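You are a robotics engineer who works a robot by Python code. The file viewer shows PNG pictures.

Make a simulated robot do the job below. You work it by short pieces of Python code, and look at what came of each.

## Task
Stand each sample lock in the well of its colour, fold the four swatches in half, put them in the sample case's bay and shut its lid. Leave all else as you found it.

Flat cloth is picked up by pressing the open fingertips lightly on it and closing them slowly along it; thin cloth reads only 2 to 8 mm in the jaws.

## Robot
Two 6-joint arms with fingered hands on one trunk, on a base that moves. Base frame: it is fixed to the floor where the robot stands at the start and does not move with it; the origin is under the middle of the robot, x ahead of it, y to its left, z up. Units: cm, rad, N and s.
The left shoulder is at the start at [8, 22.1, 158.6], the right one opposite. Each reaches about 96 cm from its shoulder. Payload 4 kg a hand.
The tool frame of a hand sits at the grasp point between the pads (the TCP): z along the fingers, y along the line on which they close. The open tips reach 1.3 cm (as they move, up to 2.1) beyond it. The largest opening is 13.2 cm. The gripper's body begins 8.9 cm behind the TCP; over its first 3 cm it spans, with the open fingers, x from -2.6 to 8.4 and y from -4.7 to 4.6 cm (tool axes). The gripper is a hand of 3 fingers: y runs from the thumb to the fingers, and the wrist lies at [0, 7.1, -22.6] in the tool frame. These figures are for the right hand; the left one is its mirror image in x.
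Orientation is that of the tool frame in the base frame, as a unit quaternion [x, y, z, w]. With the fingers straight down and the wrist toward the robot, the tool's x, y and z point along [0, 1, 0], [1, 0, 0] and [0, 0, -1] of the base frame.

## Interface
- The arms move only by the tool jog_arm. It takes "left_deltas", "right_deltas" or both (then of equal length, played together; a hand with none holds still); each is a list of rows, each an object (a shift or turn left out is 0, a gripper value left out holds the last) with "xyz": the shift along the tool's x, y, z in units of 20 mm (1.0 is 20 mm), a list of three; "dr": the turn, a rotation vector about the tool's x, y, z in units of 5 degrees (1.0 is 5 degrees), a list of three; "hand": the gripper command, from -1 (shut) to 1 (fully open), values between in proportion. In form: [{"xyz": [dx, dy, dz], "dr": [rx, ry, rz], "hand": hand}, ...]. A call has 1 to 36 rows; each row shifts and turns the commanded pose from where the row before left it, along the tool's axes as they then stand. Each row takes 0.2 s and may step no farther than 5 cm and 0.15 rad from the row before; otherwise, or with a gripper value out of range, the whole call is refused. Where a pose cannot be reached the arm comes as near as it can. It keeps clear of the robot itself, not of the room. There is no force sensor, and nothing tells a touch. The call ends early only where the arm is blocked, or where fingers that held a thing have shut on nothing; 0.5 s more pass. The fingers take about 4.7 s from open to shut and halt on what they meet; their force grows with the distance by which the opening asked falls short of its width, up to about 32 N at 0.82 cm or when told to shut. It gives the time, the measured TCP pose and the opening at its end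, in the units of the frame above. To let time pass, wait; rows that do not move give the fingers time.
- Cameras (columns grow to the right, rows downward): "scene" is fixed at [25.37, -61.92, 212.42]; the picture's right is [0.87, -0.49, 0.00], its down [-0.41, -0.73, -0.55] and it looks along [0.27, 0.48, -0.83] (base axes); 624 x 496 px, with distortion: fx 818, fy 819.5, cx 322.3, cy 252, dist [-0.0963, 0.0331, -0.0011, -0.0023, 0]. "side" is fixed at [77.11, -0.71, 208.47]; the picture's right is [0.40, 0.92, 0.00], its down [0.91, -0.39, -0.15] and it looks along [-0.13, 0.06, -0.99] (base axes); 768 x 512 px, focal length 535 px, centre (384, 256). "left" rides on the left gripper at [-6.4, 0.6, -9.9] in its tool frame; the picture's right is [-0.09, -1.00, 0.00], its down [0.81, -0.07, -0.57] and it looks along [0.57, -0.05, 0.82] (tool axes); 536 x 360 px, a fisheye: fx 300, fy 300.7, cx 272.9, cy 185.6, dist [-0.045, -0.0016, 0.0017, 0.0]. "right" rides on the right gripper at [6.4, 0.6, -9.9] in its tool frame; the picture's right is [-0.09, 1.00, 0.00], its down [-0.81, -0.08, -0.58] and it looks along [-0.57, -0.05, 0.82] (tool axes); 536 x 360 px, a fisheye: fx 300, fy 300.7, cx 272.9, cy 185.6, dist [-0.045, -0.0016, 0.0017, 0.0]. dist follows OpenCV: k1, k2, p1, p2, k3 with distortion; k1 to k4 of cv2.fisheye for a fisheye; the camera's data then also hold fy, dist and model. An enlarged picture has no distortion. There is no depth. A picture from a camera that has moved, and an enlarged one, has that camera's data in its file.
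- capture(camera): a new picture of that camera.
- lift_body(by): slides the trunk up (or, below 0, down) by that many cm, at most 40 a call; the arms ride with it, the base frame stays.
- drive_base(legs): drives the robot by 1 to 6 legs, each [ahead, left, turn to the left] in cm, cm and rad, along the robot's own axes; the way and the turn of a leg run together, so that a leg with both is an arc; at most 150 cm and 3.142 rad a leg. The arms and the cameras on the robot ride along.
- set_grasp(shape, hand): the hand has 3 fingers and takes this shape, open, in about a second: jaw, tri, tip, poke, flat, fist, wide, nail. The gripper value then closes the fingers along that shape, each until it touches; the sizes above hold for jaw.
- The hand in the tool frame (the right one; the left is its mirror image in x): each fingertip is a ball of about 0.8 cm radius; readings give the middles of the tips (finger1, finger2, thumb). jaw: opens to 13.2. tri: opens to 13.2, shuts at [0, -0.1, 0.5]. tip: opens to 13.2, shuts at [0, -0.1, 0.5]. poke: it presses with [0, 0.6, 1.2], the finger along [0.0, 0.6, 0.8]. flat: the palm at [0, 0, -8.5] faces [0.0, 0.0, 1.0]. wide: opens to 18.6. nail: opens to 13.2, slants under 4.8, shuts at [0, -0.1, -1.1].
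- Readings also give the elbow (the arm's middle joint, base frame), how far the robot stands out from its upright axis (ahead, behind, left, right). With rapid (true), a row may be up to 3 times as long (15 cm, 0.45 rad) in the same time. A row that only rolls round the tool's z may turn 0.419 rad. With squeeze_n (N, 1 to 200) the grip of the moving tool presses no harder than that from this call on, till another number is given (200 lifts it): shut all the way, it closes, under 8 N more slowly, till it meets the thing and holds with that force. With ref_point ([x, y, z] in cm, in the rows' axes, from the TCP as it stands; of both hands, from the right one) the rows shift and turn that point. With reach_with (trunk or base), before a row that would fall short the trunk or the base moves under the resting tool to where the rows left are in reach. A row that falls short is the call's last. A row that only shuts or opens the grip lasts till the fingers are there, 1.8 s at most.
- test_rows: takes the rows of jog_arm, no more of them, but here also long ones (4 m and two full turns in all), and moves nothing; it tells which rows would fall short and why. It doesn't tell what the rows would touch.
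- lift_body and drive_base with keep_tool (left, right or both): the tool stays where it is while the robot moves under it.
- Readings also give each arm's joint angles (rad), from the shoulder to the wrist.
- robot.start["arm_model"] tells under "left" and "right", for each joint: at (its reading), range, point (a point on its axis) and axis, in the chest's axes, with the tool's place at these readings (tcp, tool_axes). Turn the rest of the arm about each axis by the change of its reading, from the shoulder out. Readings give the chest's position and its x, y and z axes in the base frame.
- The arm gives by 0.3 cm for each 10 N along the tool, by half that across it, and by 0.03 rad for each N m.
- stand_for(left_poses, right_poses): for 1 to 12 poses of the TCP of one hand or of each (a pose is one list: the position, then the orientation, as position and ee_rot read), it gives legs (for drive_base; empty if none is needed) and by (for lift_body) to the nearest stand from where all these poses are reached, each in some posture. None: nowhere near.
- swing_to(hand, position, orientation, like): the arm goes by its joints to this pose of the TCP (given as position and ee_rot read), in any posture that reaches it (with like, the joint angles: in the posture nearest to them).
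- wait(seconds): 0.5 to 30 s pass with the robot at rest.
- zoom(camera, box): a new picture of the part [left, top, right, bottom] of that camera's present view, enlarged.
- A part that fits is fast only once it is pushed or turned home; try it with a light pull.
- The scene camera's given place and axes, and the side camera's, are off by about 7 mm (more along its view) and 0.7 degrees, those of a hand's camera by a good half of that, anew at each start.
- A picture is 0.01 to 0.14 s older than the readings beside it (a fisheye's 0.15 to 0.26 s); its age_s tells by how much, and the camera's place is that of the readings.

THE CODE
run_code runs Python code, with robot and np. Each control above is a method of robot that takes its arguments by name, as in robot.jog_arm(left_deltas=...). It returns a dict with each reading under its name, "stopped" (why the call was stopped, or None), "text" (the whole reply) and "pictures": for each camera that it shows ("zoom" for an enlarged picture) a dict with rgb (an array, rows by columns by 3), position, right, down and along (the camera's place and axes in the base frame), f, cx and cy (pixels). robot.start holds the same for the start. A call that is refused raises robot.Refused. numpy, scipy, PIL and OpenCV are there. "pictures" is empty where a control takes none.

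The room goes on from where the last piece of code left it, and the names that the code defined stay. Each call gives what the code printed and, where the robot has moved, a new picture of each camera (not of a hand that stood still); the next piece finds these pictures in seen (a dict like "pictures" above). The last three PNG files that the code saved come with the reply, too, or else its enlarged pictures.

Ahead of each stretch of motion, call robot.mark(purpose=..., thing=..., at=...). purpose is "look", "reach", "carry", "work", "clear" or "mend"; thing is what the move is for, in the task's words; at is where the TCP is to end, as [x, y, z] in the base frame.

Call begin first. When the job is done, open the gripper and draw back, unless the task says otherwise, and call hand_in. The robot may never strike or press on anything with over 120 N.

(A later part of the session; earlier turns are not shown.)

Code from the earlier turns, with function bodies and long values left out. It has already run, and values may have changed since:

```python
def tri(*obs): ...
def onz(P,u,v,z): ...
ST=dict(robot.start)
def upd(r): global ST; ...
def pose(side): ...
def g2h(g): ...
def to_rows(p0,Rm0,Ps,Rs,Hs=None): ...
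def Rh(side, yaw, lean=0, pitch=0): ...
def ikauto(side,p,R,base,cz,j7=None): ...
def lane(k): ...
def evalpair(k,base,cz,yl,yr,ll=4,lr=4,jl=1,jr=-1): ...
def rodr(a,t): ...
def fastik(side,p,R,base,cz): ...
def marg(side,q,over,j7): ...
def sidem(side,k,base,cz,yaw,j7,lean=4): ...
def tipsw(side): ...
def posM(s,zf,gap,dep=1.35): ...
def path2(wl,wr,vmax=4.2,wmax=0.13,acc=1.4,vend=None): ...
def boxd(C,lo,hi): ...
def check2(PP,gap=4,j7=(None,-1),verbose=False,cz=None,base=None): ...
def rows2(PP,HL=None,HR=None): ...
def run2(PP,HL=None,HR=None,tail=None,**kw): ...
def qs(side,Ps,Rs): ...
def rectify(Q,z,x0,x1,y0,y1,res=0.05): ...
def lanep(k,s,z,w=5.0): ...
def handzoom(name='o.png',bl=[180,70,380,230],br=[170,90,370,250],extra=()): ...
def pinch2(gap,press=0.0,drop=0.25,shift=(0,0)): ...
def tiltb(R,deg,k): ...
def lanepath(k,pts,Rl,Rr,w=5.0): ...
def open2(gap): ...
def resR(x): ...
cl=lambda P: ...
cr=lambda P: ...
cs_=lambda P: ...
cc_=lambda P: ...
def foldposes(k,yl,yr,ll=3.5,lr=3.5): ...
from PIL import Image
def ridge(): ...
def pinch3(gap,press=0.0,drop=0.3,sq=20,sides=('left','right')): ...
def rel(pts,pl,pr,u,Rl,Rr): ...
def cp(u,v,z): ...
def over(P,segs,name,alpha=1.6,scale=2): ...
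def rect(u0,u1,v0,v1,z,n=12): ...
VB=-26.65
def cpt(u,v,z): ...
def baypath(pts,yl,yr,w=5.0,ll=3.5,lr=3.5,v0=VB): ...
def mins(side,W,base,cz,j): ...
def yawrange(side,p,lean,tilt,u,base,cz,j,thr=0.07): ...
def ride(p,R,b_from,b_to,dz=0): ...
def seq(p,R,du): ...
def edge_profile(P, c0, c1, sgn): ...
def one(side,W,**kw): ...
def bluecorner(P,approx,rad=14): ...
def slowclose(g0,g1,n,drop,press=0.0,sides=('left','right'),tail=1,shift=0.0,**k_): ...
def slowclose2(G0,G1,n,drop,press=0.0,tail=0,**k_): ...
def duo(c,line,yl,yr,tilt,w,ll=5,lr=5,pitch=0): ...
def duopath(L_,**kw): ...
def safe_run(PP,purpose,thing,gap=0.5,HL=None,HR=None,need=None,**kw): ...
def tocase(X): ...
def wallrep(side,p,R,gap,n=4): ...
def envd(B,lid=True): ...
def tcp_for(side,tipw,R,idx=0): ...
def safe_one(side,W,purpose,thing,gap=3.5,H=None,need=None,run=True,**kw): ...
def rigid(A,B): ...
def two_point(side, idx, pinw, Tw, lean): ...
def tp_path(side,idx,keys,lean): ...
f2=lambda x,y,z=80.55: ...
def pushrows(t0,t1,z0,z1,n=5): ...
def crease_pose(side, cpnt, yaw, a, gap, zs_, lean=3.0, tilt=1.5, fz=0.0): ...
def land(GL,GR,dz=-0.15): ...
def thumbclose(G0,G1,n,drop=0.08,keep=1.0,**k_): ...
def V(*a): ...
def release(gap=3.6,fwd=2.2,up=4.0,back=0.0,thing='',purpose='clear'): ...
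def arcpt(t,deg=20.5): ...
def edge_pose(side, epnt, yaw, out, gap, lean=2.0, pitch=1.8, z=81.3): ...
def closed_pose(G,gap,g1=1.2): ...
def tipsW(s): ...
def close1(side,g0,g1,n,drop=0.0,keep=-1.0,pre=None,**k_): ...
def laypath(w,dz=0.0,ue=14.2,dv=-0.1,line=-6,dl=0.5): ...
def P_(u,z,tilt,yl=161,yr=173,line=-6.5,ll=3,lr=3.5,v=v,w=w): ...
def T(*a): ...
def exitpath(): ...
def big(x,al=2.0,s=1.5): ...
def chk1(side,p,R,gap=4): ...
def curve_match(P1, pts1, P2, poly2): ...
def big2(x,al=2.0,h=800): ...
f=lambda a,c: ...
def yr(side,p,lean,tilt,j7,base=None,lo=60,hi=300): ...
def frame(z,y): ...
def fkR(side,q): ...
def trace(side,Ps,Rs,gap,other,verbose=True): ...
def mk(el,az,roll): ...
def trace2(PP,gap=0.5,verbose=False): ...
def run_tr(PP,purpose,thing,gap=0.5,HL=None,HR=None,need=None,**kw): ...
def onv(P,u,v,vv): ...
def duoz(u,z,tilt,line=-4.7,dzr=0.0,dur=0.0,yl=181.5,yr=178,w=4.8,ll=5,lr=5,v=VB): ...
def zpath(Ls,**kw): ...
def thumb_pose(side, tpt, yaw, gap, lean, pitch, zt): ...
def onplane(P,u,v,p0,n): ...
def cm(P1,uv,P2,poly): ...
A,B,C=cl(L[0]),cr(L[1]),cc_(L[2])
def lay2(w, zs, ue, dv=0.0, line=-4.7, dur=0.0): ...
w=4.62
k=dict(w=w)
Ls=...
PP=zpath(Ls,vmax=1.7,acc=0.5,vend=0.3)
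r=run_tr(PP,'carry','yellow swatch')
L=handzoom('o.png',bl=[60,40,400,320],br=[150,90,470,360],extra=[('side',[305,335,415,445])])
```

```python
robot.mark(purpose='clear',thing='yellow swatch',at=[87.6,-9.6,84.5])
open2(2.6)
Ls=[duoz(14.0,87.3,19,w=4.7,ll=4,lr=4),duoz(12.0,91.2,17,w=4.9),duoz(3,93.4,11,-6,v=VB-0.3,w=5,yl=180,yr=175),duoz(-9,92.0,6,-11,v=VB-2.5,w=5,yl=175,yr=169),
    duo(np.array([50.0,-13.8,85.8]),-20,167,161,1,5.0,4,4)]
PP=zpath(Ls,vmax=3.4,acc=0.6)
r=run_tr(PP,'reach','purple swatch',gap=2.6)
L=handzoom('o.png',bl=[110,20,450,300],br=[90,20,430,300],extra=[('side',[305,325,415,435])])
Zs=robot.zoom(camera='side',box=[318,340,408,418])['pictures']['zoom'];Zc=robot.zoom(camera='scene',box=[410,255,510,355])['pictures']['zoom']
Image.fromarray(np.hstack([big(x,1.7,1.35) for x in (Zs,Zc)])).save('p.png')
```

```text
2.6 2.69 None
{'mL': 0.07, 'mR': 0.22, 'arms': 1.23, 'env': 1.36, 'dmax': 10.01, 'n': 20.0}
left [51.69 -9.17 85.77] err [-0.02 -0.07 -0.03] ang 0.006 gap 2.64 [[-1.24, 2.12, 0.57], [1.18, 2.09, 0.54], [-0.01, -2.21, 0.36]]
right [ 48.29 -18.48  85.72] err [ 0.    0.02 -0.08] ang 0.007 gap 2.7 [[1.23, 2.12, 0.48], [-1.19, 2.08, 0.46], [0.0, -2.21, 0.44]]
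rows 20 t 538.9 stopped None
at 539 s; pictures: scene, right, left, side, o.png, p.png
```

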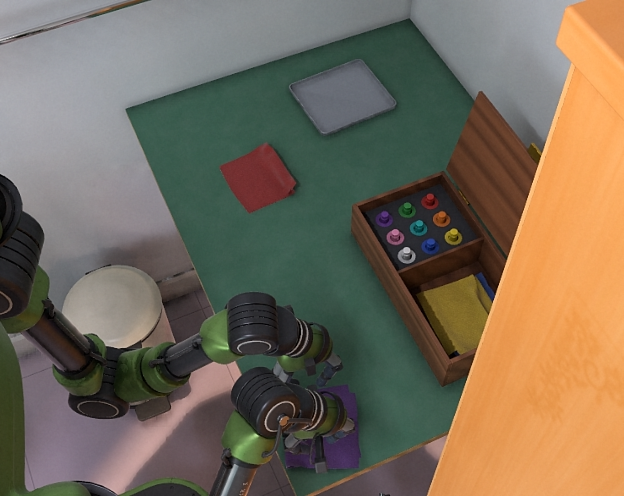

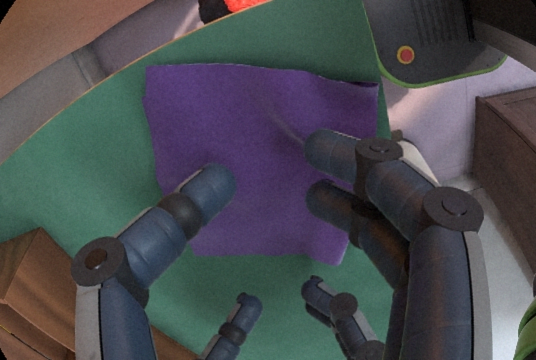

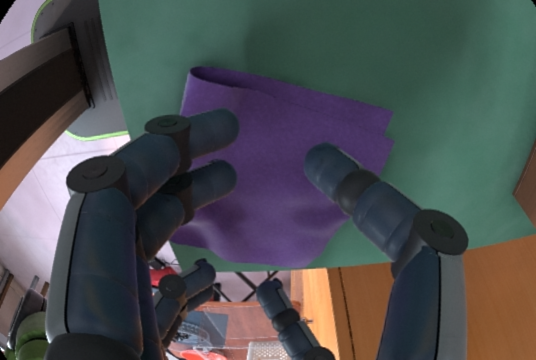

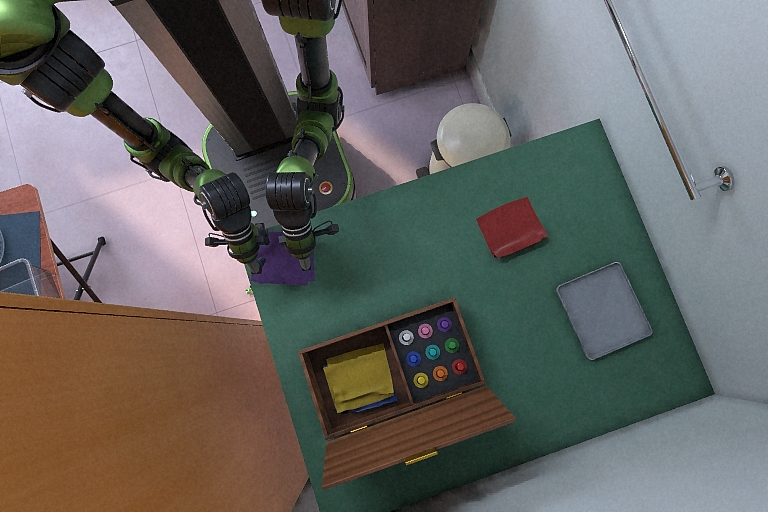

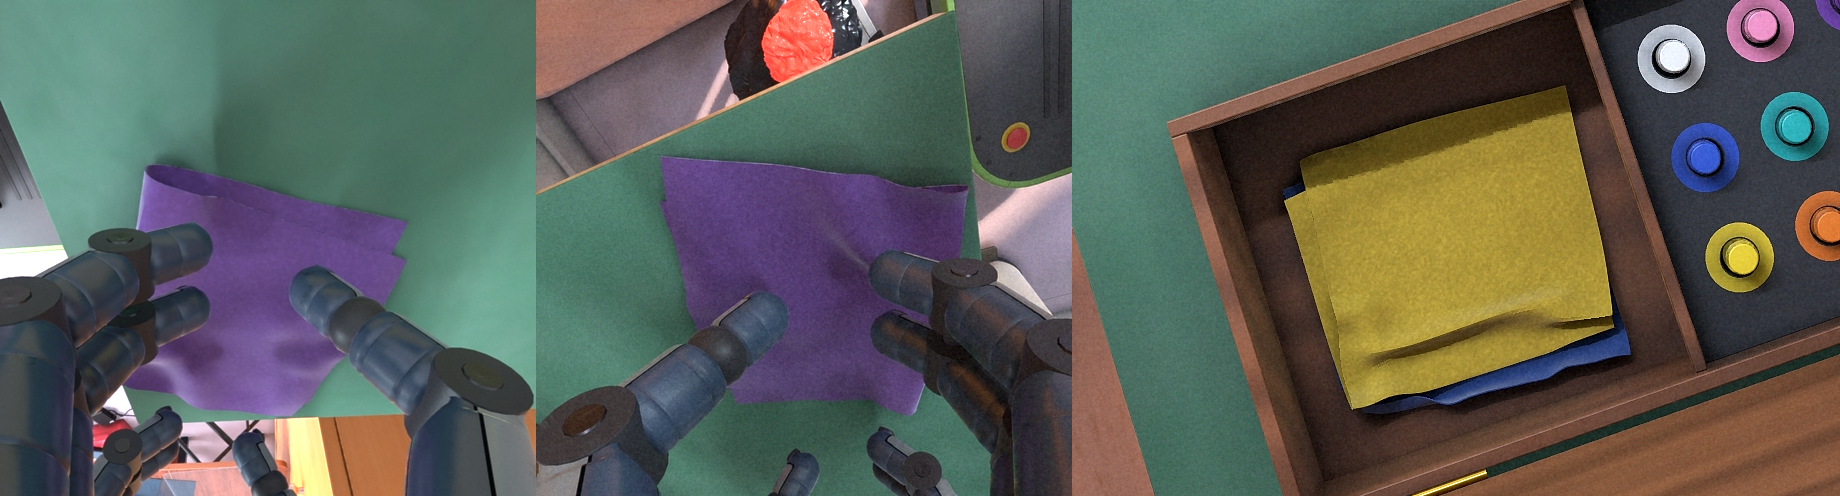

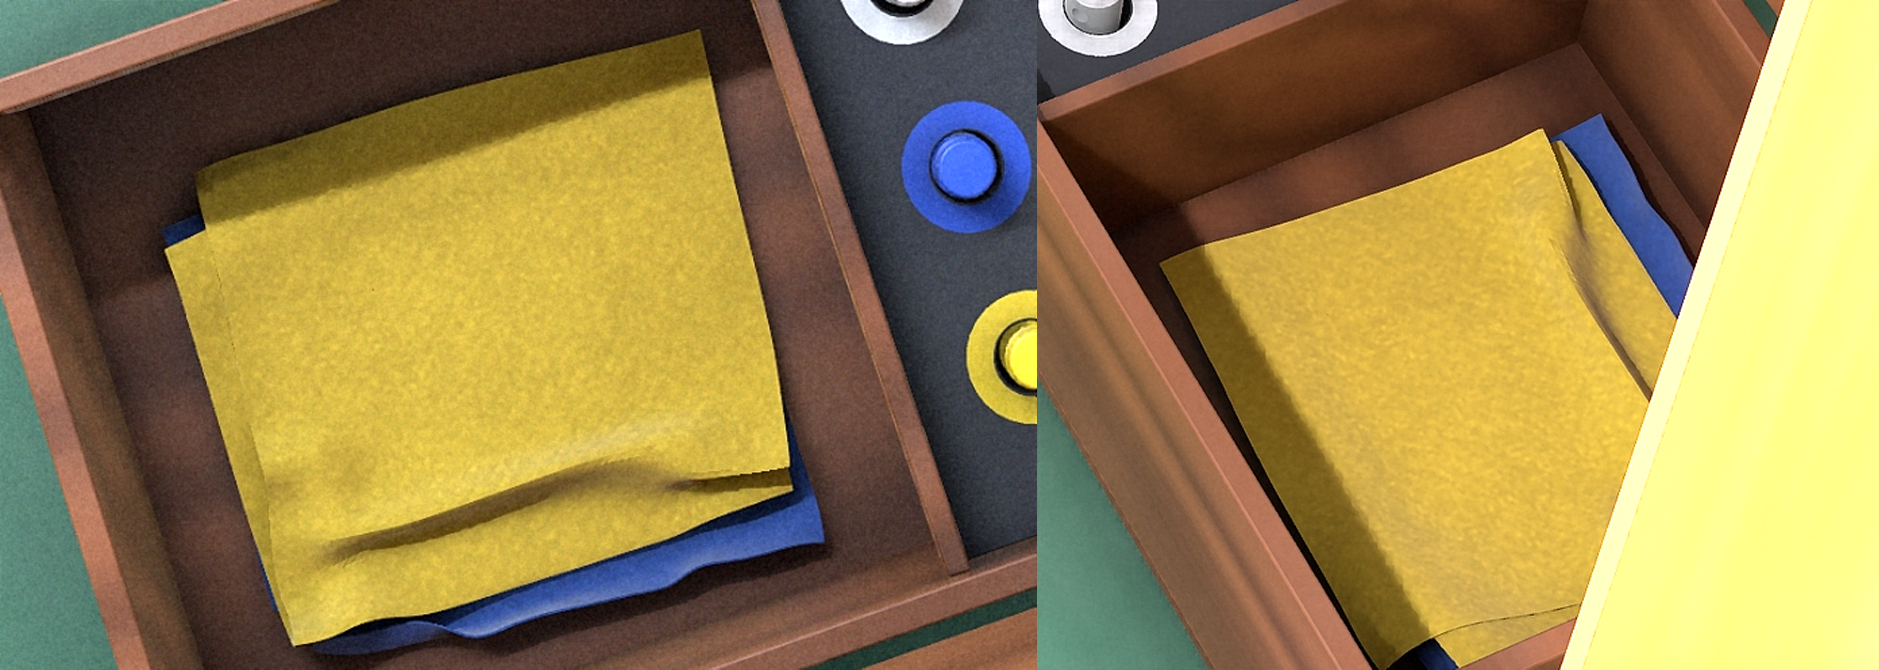

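```python
Za=robot.zoom(camera='left',box=[165,30,415,280])['pictures']['zoom'];Zb=robot.zoom(camera='right',box=[135,30,395,290])['pictures']['zoom'];Zs=robot.zoom(camera='side',box=[245,225,325,295])['pictures']['zoom']
Image.fromarray(np.hstack([big(x,2.4,1.05) for x in (Za,Zb,Zs)])).save('o.png')
```

```text
at 539 s; pictures: o.png
```

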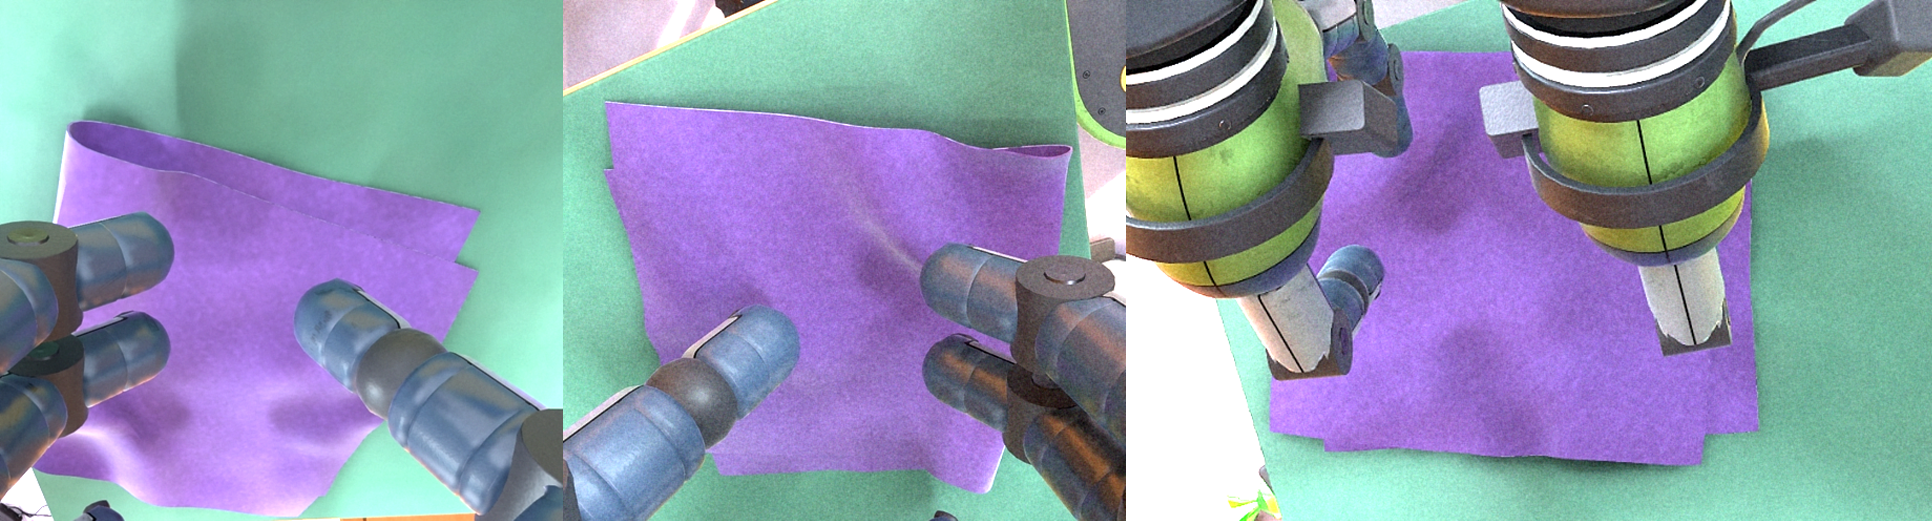

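```python
A,B,C=cl(Za),cr(Zb),cs_(Zs);k=1/1.05
a=lambda x,y:(A,x*k,y*k);b=lambda x,y:(B,(x-563)*k,y*k);c=lambda x,y:(C,(x-1126)*k,y*k)
print('botL',tri(a(480,210),c(1759,430)),'topL',tri(a(479,270),c(1701,464)))
print('topR',tri(b(606,102),c(1270,432)),'botR',tri(b(606,169),c(1325,451)))
print('creaseL',tri(a(66,135),b(995,478)),'creaseL top',tri(a(75,143),b(985,492)))
print('creaseR',[onz(*b(1071,148),z).round(1) for z in (80.3,80.7,81.2)])
print('crease mid (side)',[onz(*c(x,y),80.7).round(1) for x,y in ((1400,51),(1500,52))])
print('crease (right cam)',[onz(*b(x,y),80.7).round(1) for x,y in ((1066,200),(1061,255))],'left cam',[onz(*a(x,y),81.0).round(1) for x,y in ((60,180),(54,222))])
print('top sides R',[onz(*b(x,y),80.4).round(1) for x,y in ((800,117),(930,130),(1000,150))],'L',[onz(*a(x,y),80.4).round(1) for x,y in ((300,212),(190,172))],'botL side',[onz(*a(x,y),80.05).round(1) for x,y in ((300,168),(160,132))])
```

```text
botL (array([ 58.91, -10.14,  80.14]), [0.03, 0.03]) topL (array([ 59.19, -12.21,  80.13]), [0.02, 0.02])
topR (array([ 52.93, -24.33,  80.11]), [0.06, 0.06]) botR (array([ 54.16, -22.96,  80.07]), [0.05, 0.05])
creaseL (array([47.89, -6.35, 80.92]), [0.0, 0.0]) creaseL top (array([48.32, -6.42, 81.54]), [0.08, 0.08])
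creaseR [array([ 42.4, -18.4,  80.3]), array([ 42.4, -18.6,  80.7]), array([ 42.5, -18.9,  81.2])]
crease mid (side) [array([ 43.3, -16. ,  80.7]), array([ 44.6, -13.1,  80.7])]
crease (right cam) [array([ 42.8, -17.3,  80.7]), array([ 43.3, -15.6,  80.7])] left cam [array([47.4, -7.4, 81. ]), array([46.9, -8.5, 81. ])]
top sides R [array([ 48.5, -22.1,  80.4]), array([ 45.6, -20.4,  80.4]), array([ 44.1, -19.2,  80.4])] L [array([53.6, -9.4, 80.4]), array([50.7, -7.9, 80.4])] botL side [array([53.7, -8.3, 80. ]), array([50.1, -6.8, 80. ])]
at 539 s; pictures: none, as the robot has not moved
```

```python
cRp=np.array([42.4,-18.6]);cLp=np.array([47.9,-6.35]);e=(cLp-cRp)/np.linalg.norm(cLp-cRp);ax=np.array([e[1],-e[0]]);print(np.degrees(np.arctan2(ax[1],ax[0])))
nL=cLp-1.85*e;nR=cRp+1.9*e
print(yr('left',np.r_[nL+1.2*ax,81.4],4,0,-1),yr('right',np.r_[nR+1.0*ax,81.4],4,0,-1))
def finger_pose(side,fpt,yaw,gap,lean,pitch,zf):
    R=Rh(side,yaw,lean,pitch);return np.r_[fpt,zf]-R@np.array([0,gap/2+0.78,0.5]),R
gL,gR=2.5,1.8
for yl,yr_,ll,lr in ((165,158,4.5,4),(166,160,4,4),(164,160,4,3.5)):
    GL=finger_pose('left',nL-0.95*ax-0.25*e,yl,gL,ll,0,80.98);GR=finger_pose('right',nR-0.85*ax,yr_,gR,lr,0,80.98)
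    print(GL[0],GR[0],trace2([([GL[0]],[GL[1]]),([GR[0]],[GR[1]])],2.5))
    for s,G,g in (('left',GL,gL),('right',GR,gR)):
        T_=[G[0]+G[1]@np.array(t) for t in ([1.2,g/2+0.78,0.5],[-1.2,g/2+0.78,0.5],[0,-g/2-0.85,0.42])]
        print([(round(float((t[:2]-cRp)@ax),2),round(float((t[:2]-cRp)@e),2),round(float(t[2]),2)) for t in T_],T_[0][:2].round(1),T_[1][:2].round(1))
```

```text
-24.179107146689173
[[162, 224]] [[134, 196]]
[48.14 -8.36 81.48] [ 43.95 -17.18  81.48] {'mL': np.float64(0.12), 'mR': np.float64(0.25), 'arms': np.float64(1.42), 'env': np.float64(16.1), 'dmax': np.float64(9.76), 'n': 1}
[(-0.76, 10.15, 81.07), (-1.14, 12.51, 80.89), (3.13, 11.99, 81.06)] [45.9 -9. ] [46.5 -6.7]
[(-0.8, 0.7, 80.9), (-0.9, 3.1, 81.06), (2.58, 2.02, 81.06)] [ 42.  -17.6] [ 42.9 -15.4]
[48.15 -8.33 81.48] [ 43.97 -17.13  81.48] {'mL': np.float64(0.14), 'mR': np.float64(0.25), 'arms': np.float64(1.32), 'env': np.float64(15.88), 'dmax': np.float64(9.74), 'n': 1}
[(-0.74, 10.15, 81.06), (-1.16, 12.51, 80.9), (3.11, 12.06, 81.06)] [45.9 -9. ] [46.5 -6.7]
[(-0.76, 0.71, 80.9), (-0.94, 3.09, 81.06), (2.57, 2.14, 81.06)] [ 42.  -17.6] [ 42.8 -15.4]
[48.13 -8.4  81.48] [ 43.97 -17.12  81.48] {'mL': np.float64(0.1), 'mR': np.float64(0.25), 'arms': np.float64(1.3), 'env': np.float64(15.92), 'dmax': np.float64(9.66), 'n': 1}
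[(-0.78, 10.14, 81.06), (-1.12, 12.51, 80.9), (3.14, 11.92, 81.06)] [45.8 -9. ] [46.5 -6.7]
[(-0.76, 0.71, 80.91), (-0.94, 3.09, 81.05), (2.57, 2.15, 81.06)] [ 42.  -17.6] [ 42.8 -15.4]
at 539 s; pictures: none, as the robot has not moved
```

```python
print('table edge',[onz(*b(x,y),79.9).round(1) for x,y in ((1072,20),(1078,130),(1086,240))])
GL=finger_pose('left',nL-0.95*ax-0.3*e,163.5,gL,3.5,0,80.98);GR=finger_pose('right',nR-0.85*ax,159,gR,3.2,0,80.98)
up=np.array([0,0,2.0])
PP=path2([(GL[0]+up,GL[1])],[(GR[0]+up,GR[1])],vmax=1.8,acc=0.7);n=len(PP[0][0])
r=run_tr(PP,'reach','purple swatch',gap=2.5,HL=[g2h(gL)]*n,HR=[g2h(gR)]*n)
for s in ('left','right'): print(s,[(round(float((t[:2]-cRp)@ax),2),round(float((t[:2]-cRp)@e),2),round(float(t[2]),2)) for t in tipsW(s)])
L=handzoom('o.png',bl=[170,50,400,260],br=[150,60,380,270])
```

```text
table edge [array([ 41.7, -21.3,  79.9]), array([ 42. , -18.7,  79.9]), array([ 42.4, -15.3,  79.9])]
{'mL': 0.09, 'mR': 0.22, 'arms': 0.89, 'env': 12.34, 'dmax': 9.89, 'n': 6.0}
left [48.1  -8.41 83.53] err [-0.01  0.06  0.05] ang 0.006 gap 2.48 [[-1.12, 2.07, 0.48], [1.21, 2.0, 0.49], [0.0, -2.16, 0.4]]
right [ 43.93 -17.14  83.56] err [-0.03  0.01  0.08] ang 0.006 gap 1.71 [[1.15, 1.8, 0.54], [-1.18, 1.74, 0.57], [0.0, -1.74, 0.39]]
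rows 6 t 540.5 stopped None
left [(-1.17, 12.44, 82.99), (-0.79, 10.14, 83.13), (3.17, 11.89, 83.12)]
right [(-0.94, 0.75, 82.96), (-1.0, 3.07, 83.05), (2.53, 2.07, 83.17)]
at 541 s; pictures: scene, right, left, side, o.png
```

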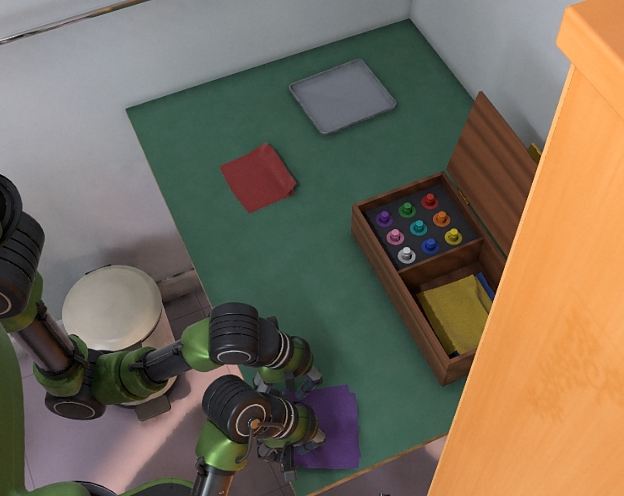

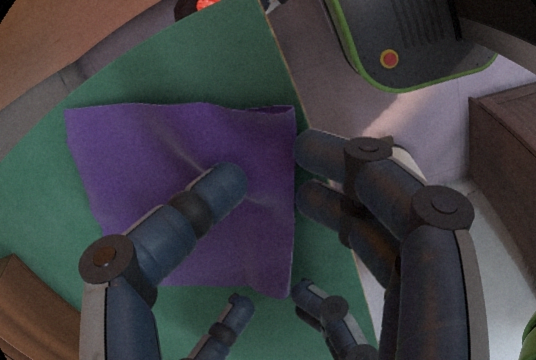

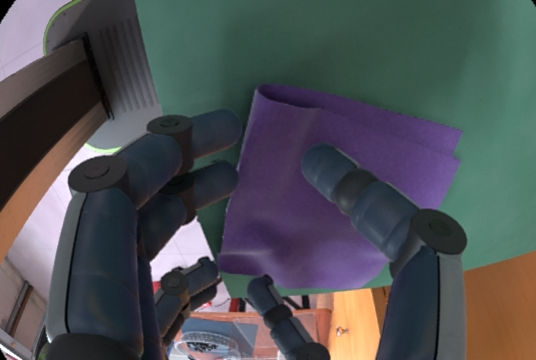

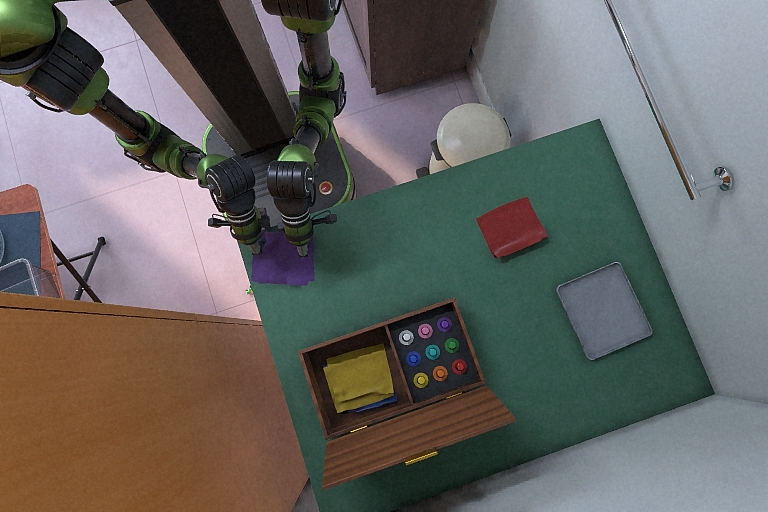

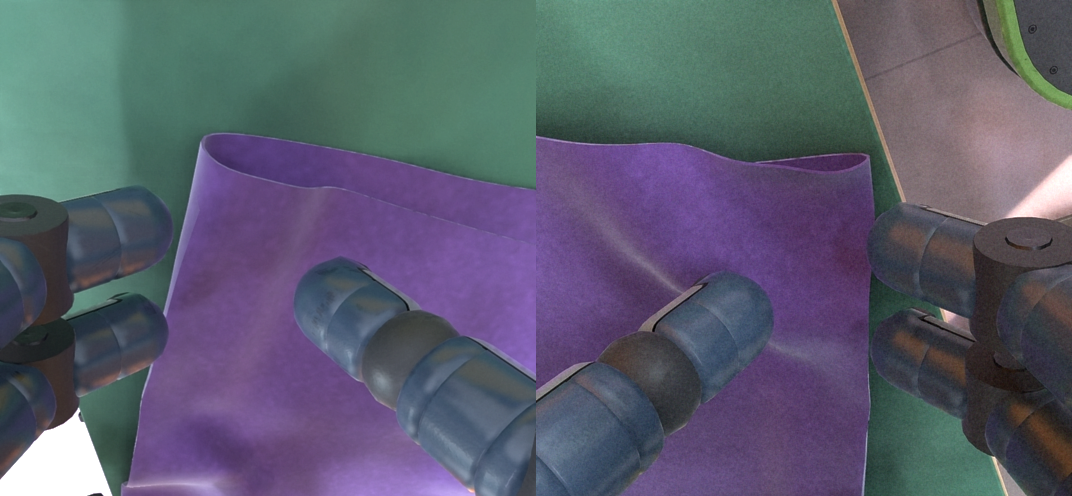

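```python
A,B=cl(L[0]),cr(L[1]);X=tri((A,122,486),(B,334,160));print(X,((X[0][:2]-cRp)@ax).round(2))
print([((onz(B,x-536,y,80.6)[:2]-cRp)@np.c_[ax,e]).round(2) for x,y in ((872,200),(868,330),(869,430))])
robot.mark(purpose='reach',thing='purple swatch',at=[46.0,-12.8,81.4])
r=land((GL[0]+[0,0,-0.05],GL[1]),(GR[0]+[0,0,-0.05],GR[1]),dz=-0.1)
for s in ('left','right'): print(s,[(round(float((t[:2]-cRp)@ax),2),round(float((t[:2]-cRp)@e),2),round(float(t[2]),2)) for t in tipsW(s)])
L=handzoom('o.png',bl=[170,50,400,260],br=[150,60,380,270])
```

```text
(array([ 42.22, -17.99,  79.67]), [0.11, 0.11]) -0.41
[array([-0.29,  0.99]), array([-0.22,  4.55]), array([-0.25,  8.23])]
left [48.13 -8.43 81.5 ] err [0.02 0.04 0.17] ang 0.007 gap 2.57 [[-1.12, 2.07, 0.48], [1.21, 2.0, 0.49], [0.0, -2.16, 0.4]]
right [ 43.94 -17.11  81.51] err [-0.02  0.04  0.18] ang 0.004 gap 1.78 [[1.27, 1.7, 0.48], [-1.18, 1.74, 0.57], [0.0, -1.74, 0.39]]
rows 5 t 542.1 stopped None
left [(-1.14, 12.42, 80.95), (-0.76, 10.13, 81.07), (3.21, 11.9, 81.11)]
right [(-0.83, 0.65, 80.96), (-1.02, 3.1, 81.01), (2.54, 2.11, 81.12)]
at 542 s; pictures: scene, right, left, side, o.png
```

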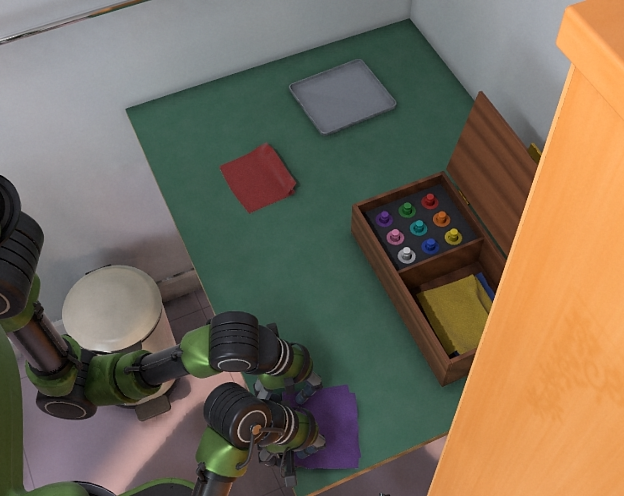

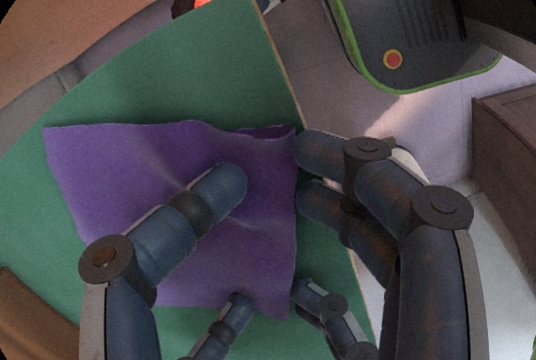

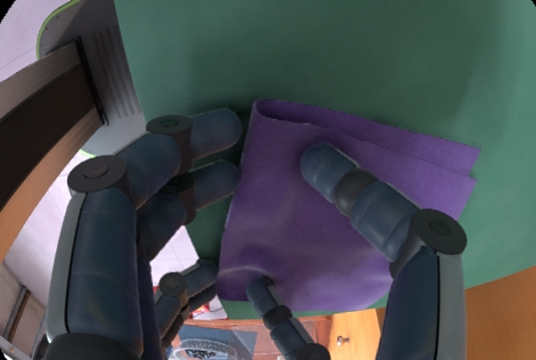

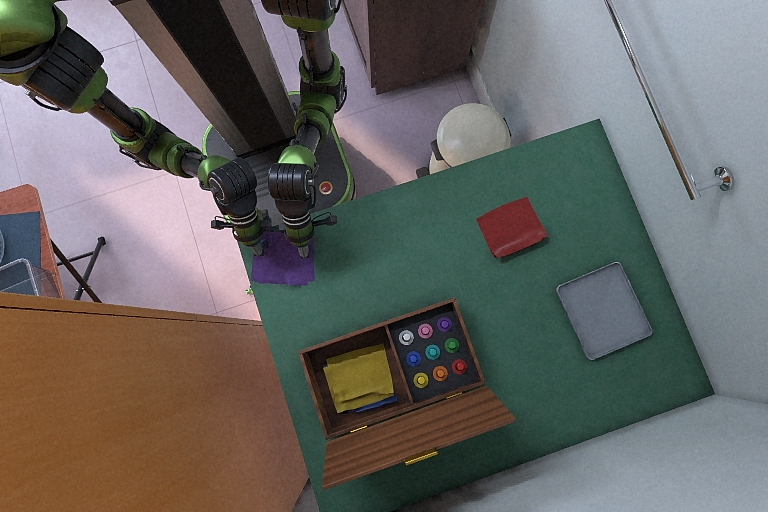

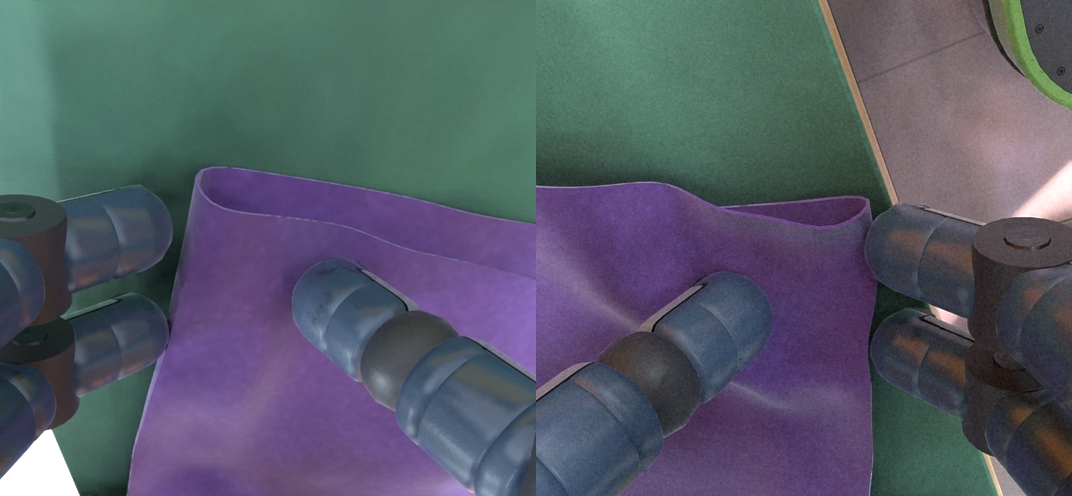

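```python
def close2(spec,n,**k_):
    kw={};f=np.arange(1,n+1)/n
    for side,(g0,g1,keep) in spec.items():
        R=pose(side)[1];y=R[:,1]*[1,1,0];y/=np.linalg.norm(y)
        kw[side+'_deltas']=to_rows(np.zeros(3),R,[y*keep*(g0-g1)/2*t for t in f],[R]*n,[g2h(g0+(g1-g0)*t) for t in f])
    r=upd(robot.jog_arm(**kw,**k_))
    for s in spec: print(s,ST[s+'_position'],ST[s+'_finger_gap'],[(round(float((t[:2]-cRp)@ax),2),round(float((t[:2]-cRp)@e),2),round(float(t[2]),2)) for t in tipsW(s)])
    print(r['stopped']);return r
r=close2(dict(left=(2.5,1.25,1.0),right=(1.8,1.25,-2.0)),4)
L=handzoom('o.png',bl=[190,50,500,280],br=[30,70,340,300],extra=[('side',[245,225,325,295])])
```

```text
left [47.5, -8.32, 81.4] 1.04 [(-0.48, 12.54, 81.0), (-0.21, 10.22, 81.16), (1.13, 11.48, 81.39)]
right [44.45, -17.27, 81.46] 1.18 [(0.13, 0.84, 80.9), (-0.16, 3.1, 80.97), (2.67, 2.18, 81.12)]
None
at 544 s; pictures: scene, right, left, side, o.png
```

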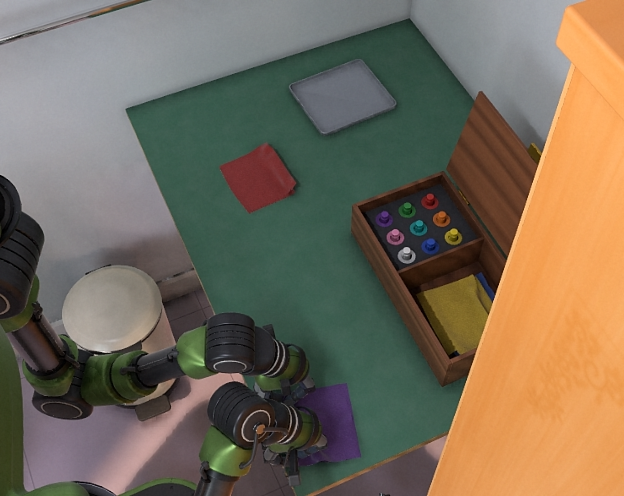

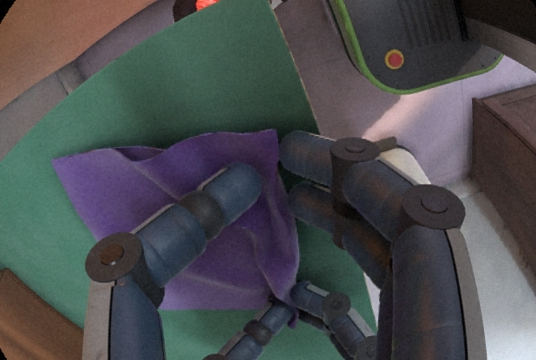

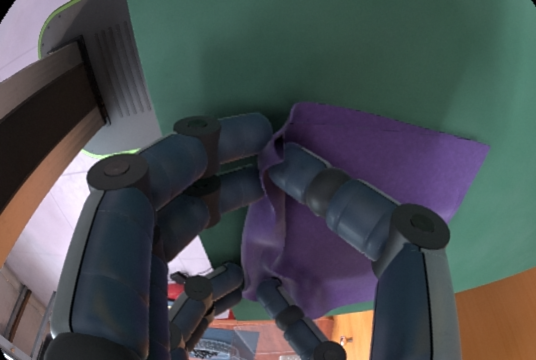

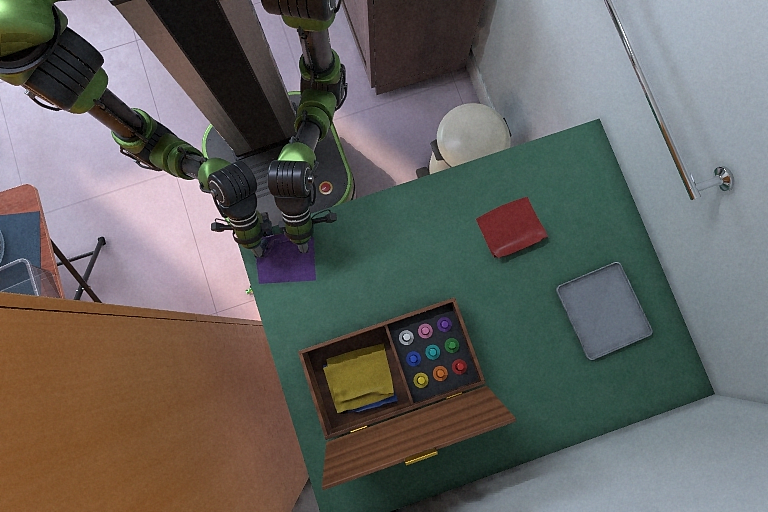

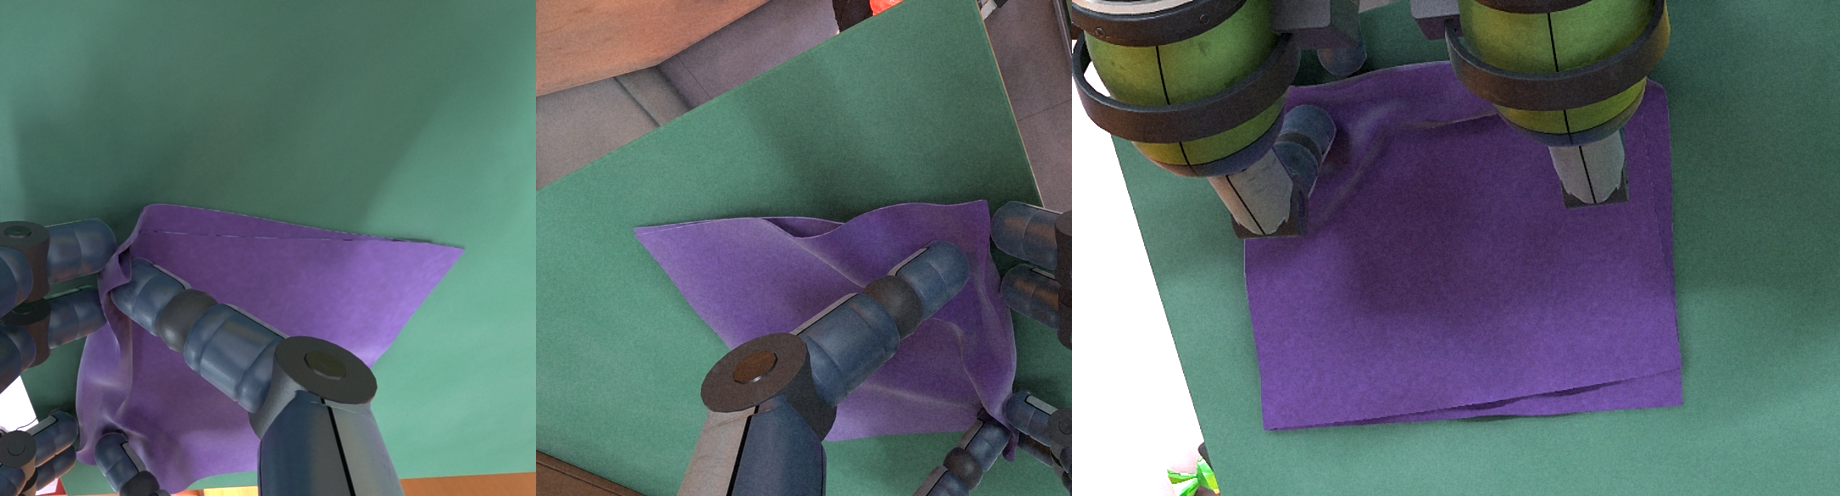

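```python
Zb=robot.zoom(camera='right',box=[200,110,330,240])['pictures']['zoom'];Za=robot.zoom(camera='left',box=[215,240,315,340])['pictures']['zoom'];Zc=robot.zoom(camera='scene',box=[275,430,335,480])['pictures']['zoom']
Image.fromarray(np.hstack([big(x,2.6,1.15) for x in (Za,Zb,Zc)])).save('o.png')
B=cr(L[1]);print('creaseR',[((onz(B,987-536,200,z)[:2]-cRp)@np.c_[ax,e]).round(2) for z in (80.2,80.8,81.4)],'corner',((onz(B,634-536,229,80.15)[:2]-cRp)@np.c_[ax,e]).round(2))
```

```text
creaseR [array([1.13, 0.32]), array([1.13, 0.01]), array([ 1.13, -0.3 ])] corner [12.68  1.  ]
at 544 s; pictures: o.png
```

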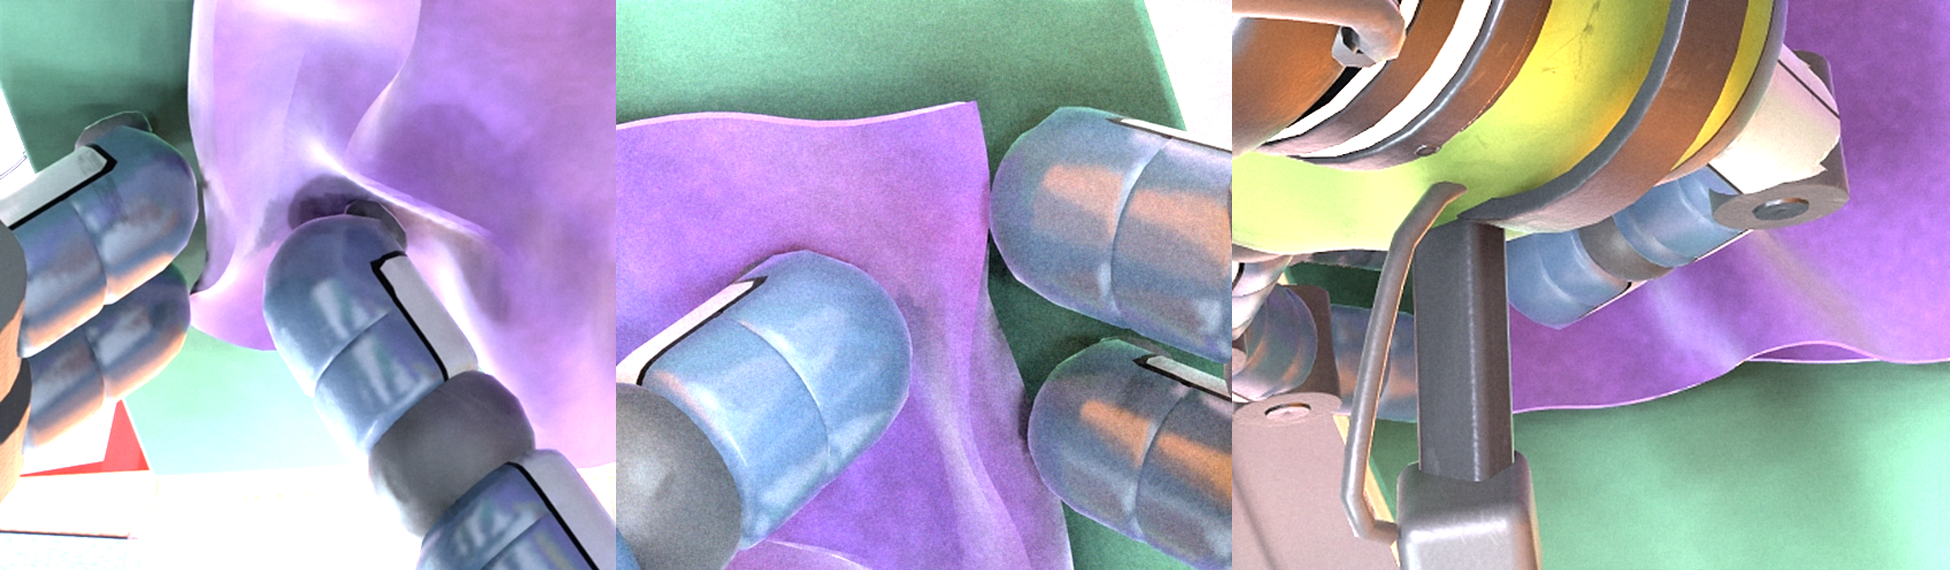

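```python
pR,RR=pose('right');y=RR[:,1]*[1,1,0];y/=np.linalg.norm(y)
rows=to_rows(np.zeros(3),RR,[-y*0.2+[0,0,-0.05],-y*0.4+[0,0,-0.1]],[RR]*2,[g2h(1.2),-1])
r=upd(robot.jog_arm(right_deltas=rows+[{'hand':-1}],left_deltas=[{},{'hand':-1},{'hand':-1}],squeeze_n=10))
for s in ('left','right'): print(s,ST[s+'_position'],ST[s+'_finger_gap'],ST[s+'_fingertips'])
print(r['stopped'])
L=handzoom('o.png',bl=[190,70,400,250],br=[160,90,370,270])
```

```text
left [47.51, -8.29, 81.35] 0.57 [[-1.2, 0.68, 0.42], [1.17, 0.69, 0.33], [0.03, -0.67, 0.21]]
right [44.93, -17.46, 81.56] 0.0 [[1.22, 0.75, 0.41], [-1.15, 0.63, 0.79], [-0.04, -0.54, 0.38]]
None
at 545 s; pictures: scene, right, left, side, o.png
```

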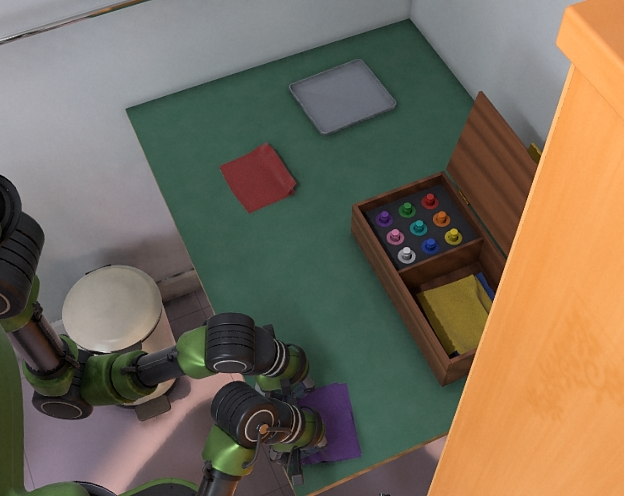

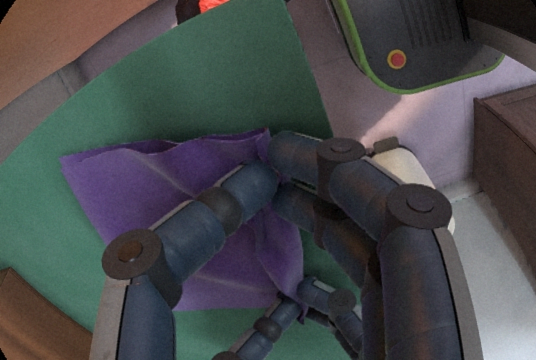

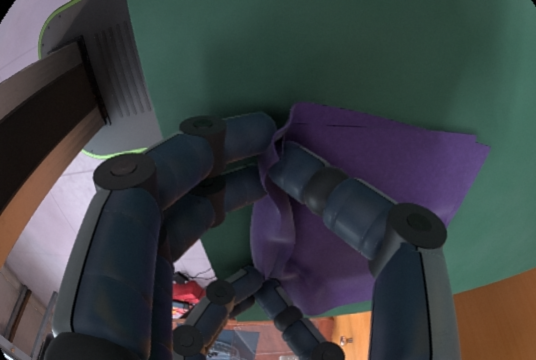

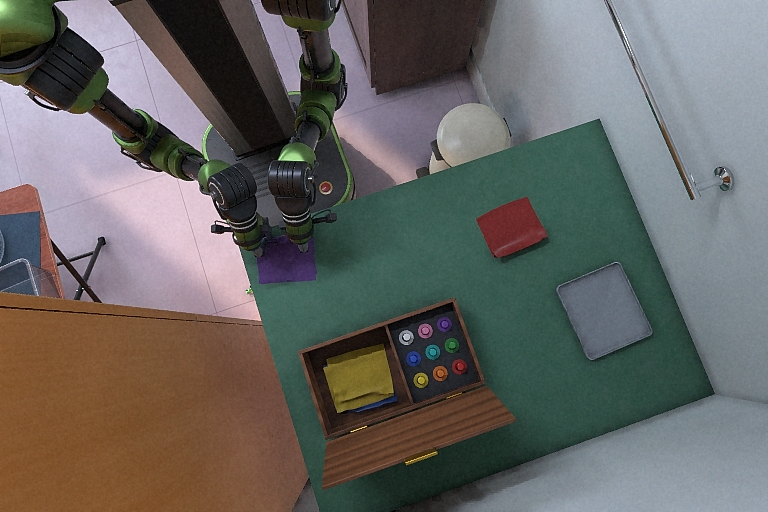

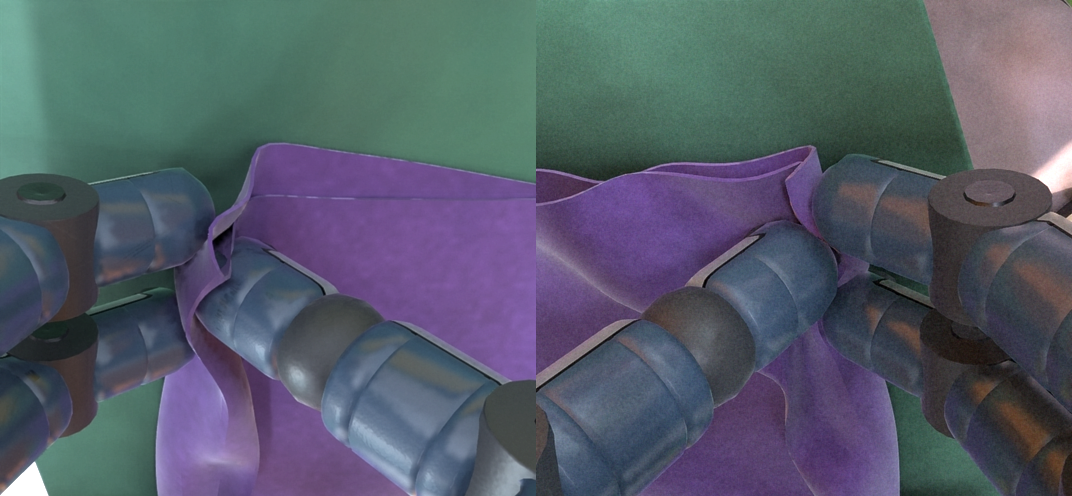

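```python
pL,RL=pose('left');pR,RR=pose('right');d=np.r_[ax*1.0,3.2]
PP=path2([(pL+d+np.r_[ax*0.2,0.1],RL)],[(pR+d+np.r_[e*0.15-ax*0.2,0],RR)],vmax=0.9,acc=0.4)
r=run_tr(PP,'carry','purple swatch',need={'arms':0.7})
L=handzoom('o.png',bl=[190,30,480,280],br=[60,50,350,300],extra=[('side',[245,225,325,295])])
```

```text
{'mL': 0.09, 'mR': 0.21, 'arms': 0.53, 'env': 14.5, 'dmax': 9.52, 'n': 7.0}
NOT RUN {'arms': np.float64(0.53)}
at 545 s; pictures: o.png
```

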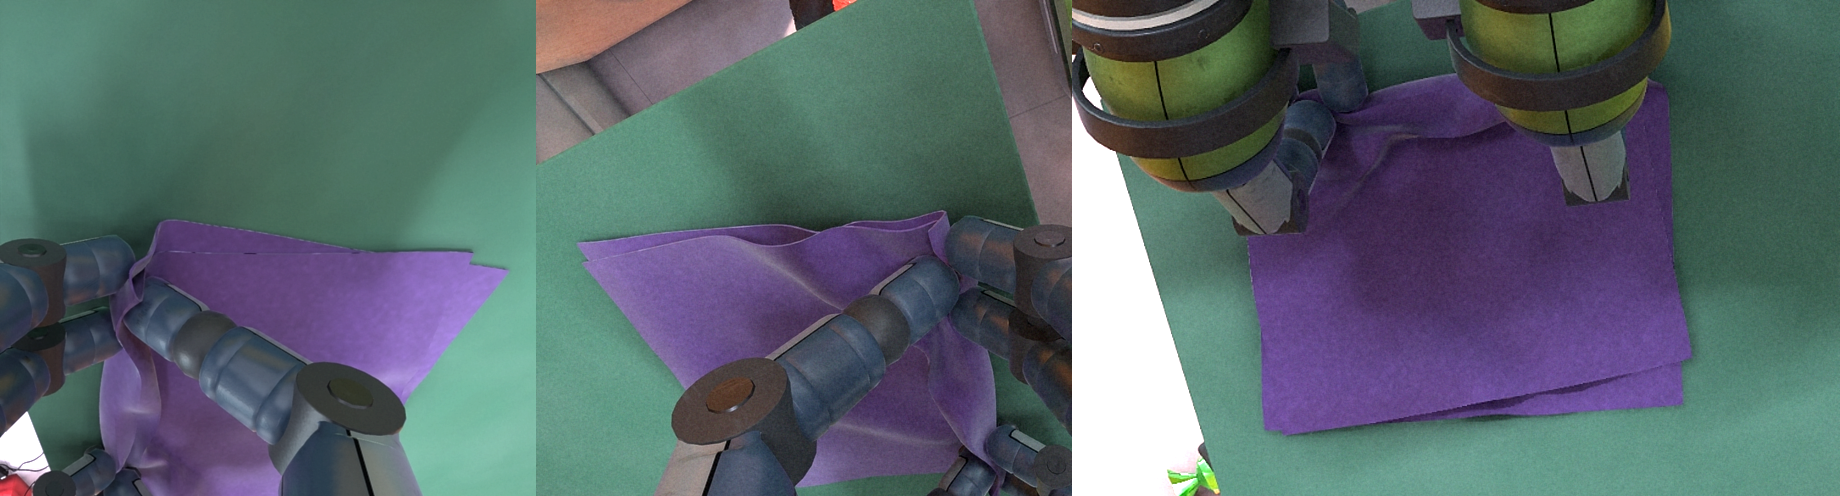

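```python
PP=path2([(pL+d+np.r_[ax*0.2,0.1],Rh('left',163.5,5.5,0))],[(pR+d+np.r_[e*0.15-ax*0.2,0],Rh('right',159,4.7,0))],vmax=0.9,acc=0.4)
r=run_tr(PP,'carry','purple swatch',need={'arms':0.55})
L=handzoom('o.png',bl=[190,30,480,280],br=[60,50,350,300],extra=[('side',[245,225,325,295])])
```

```text
{'mL': 0.09, 'mR': 0.22, 'arms': 0.79, 'env': 14.39, 'dmax': 9.52, 'n': 7.0}
left [48.6  -8.78 84.64] err [-0.    0.   -0.01] ang 0.002 gap 0.46 [[-1.2, 0.68, 0.42], [1.17, 0.69, 0.33], [0.03, -0.67, 0.21]]
right [ 45.66 -17.68  84.39] err [-0.06 -0.03 -0.37] ang 0.006 gap 0.0 [[1.19, 0.47, 0.49], [-1.27, 0.44, 0.59], [-0.04, -0.54, 0.38]]
rows 7 t 546.9 stopped None
at 547 s; pictures: scene, right, left, side, o.png
```

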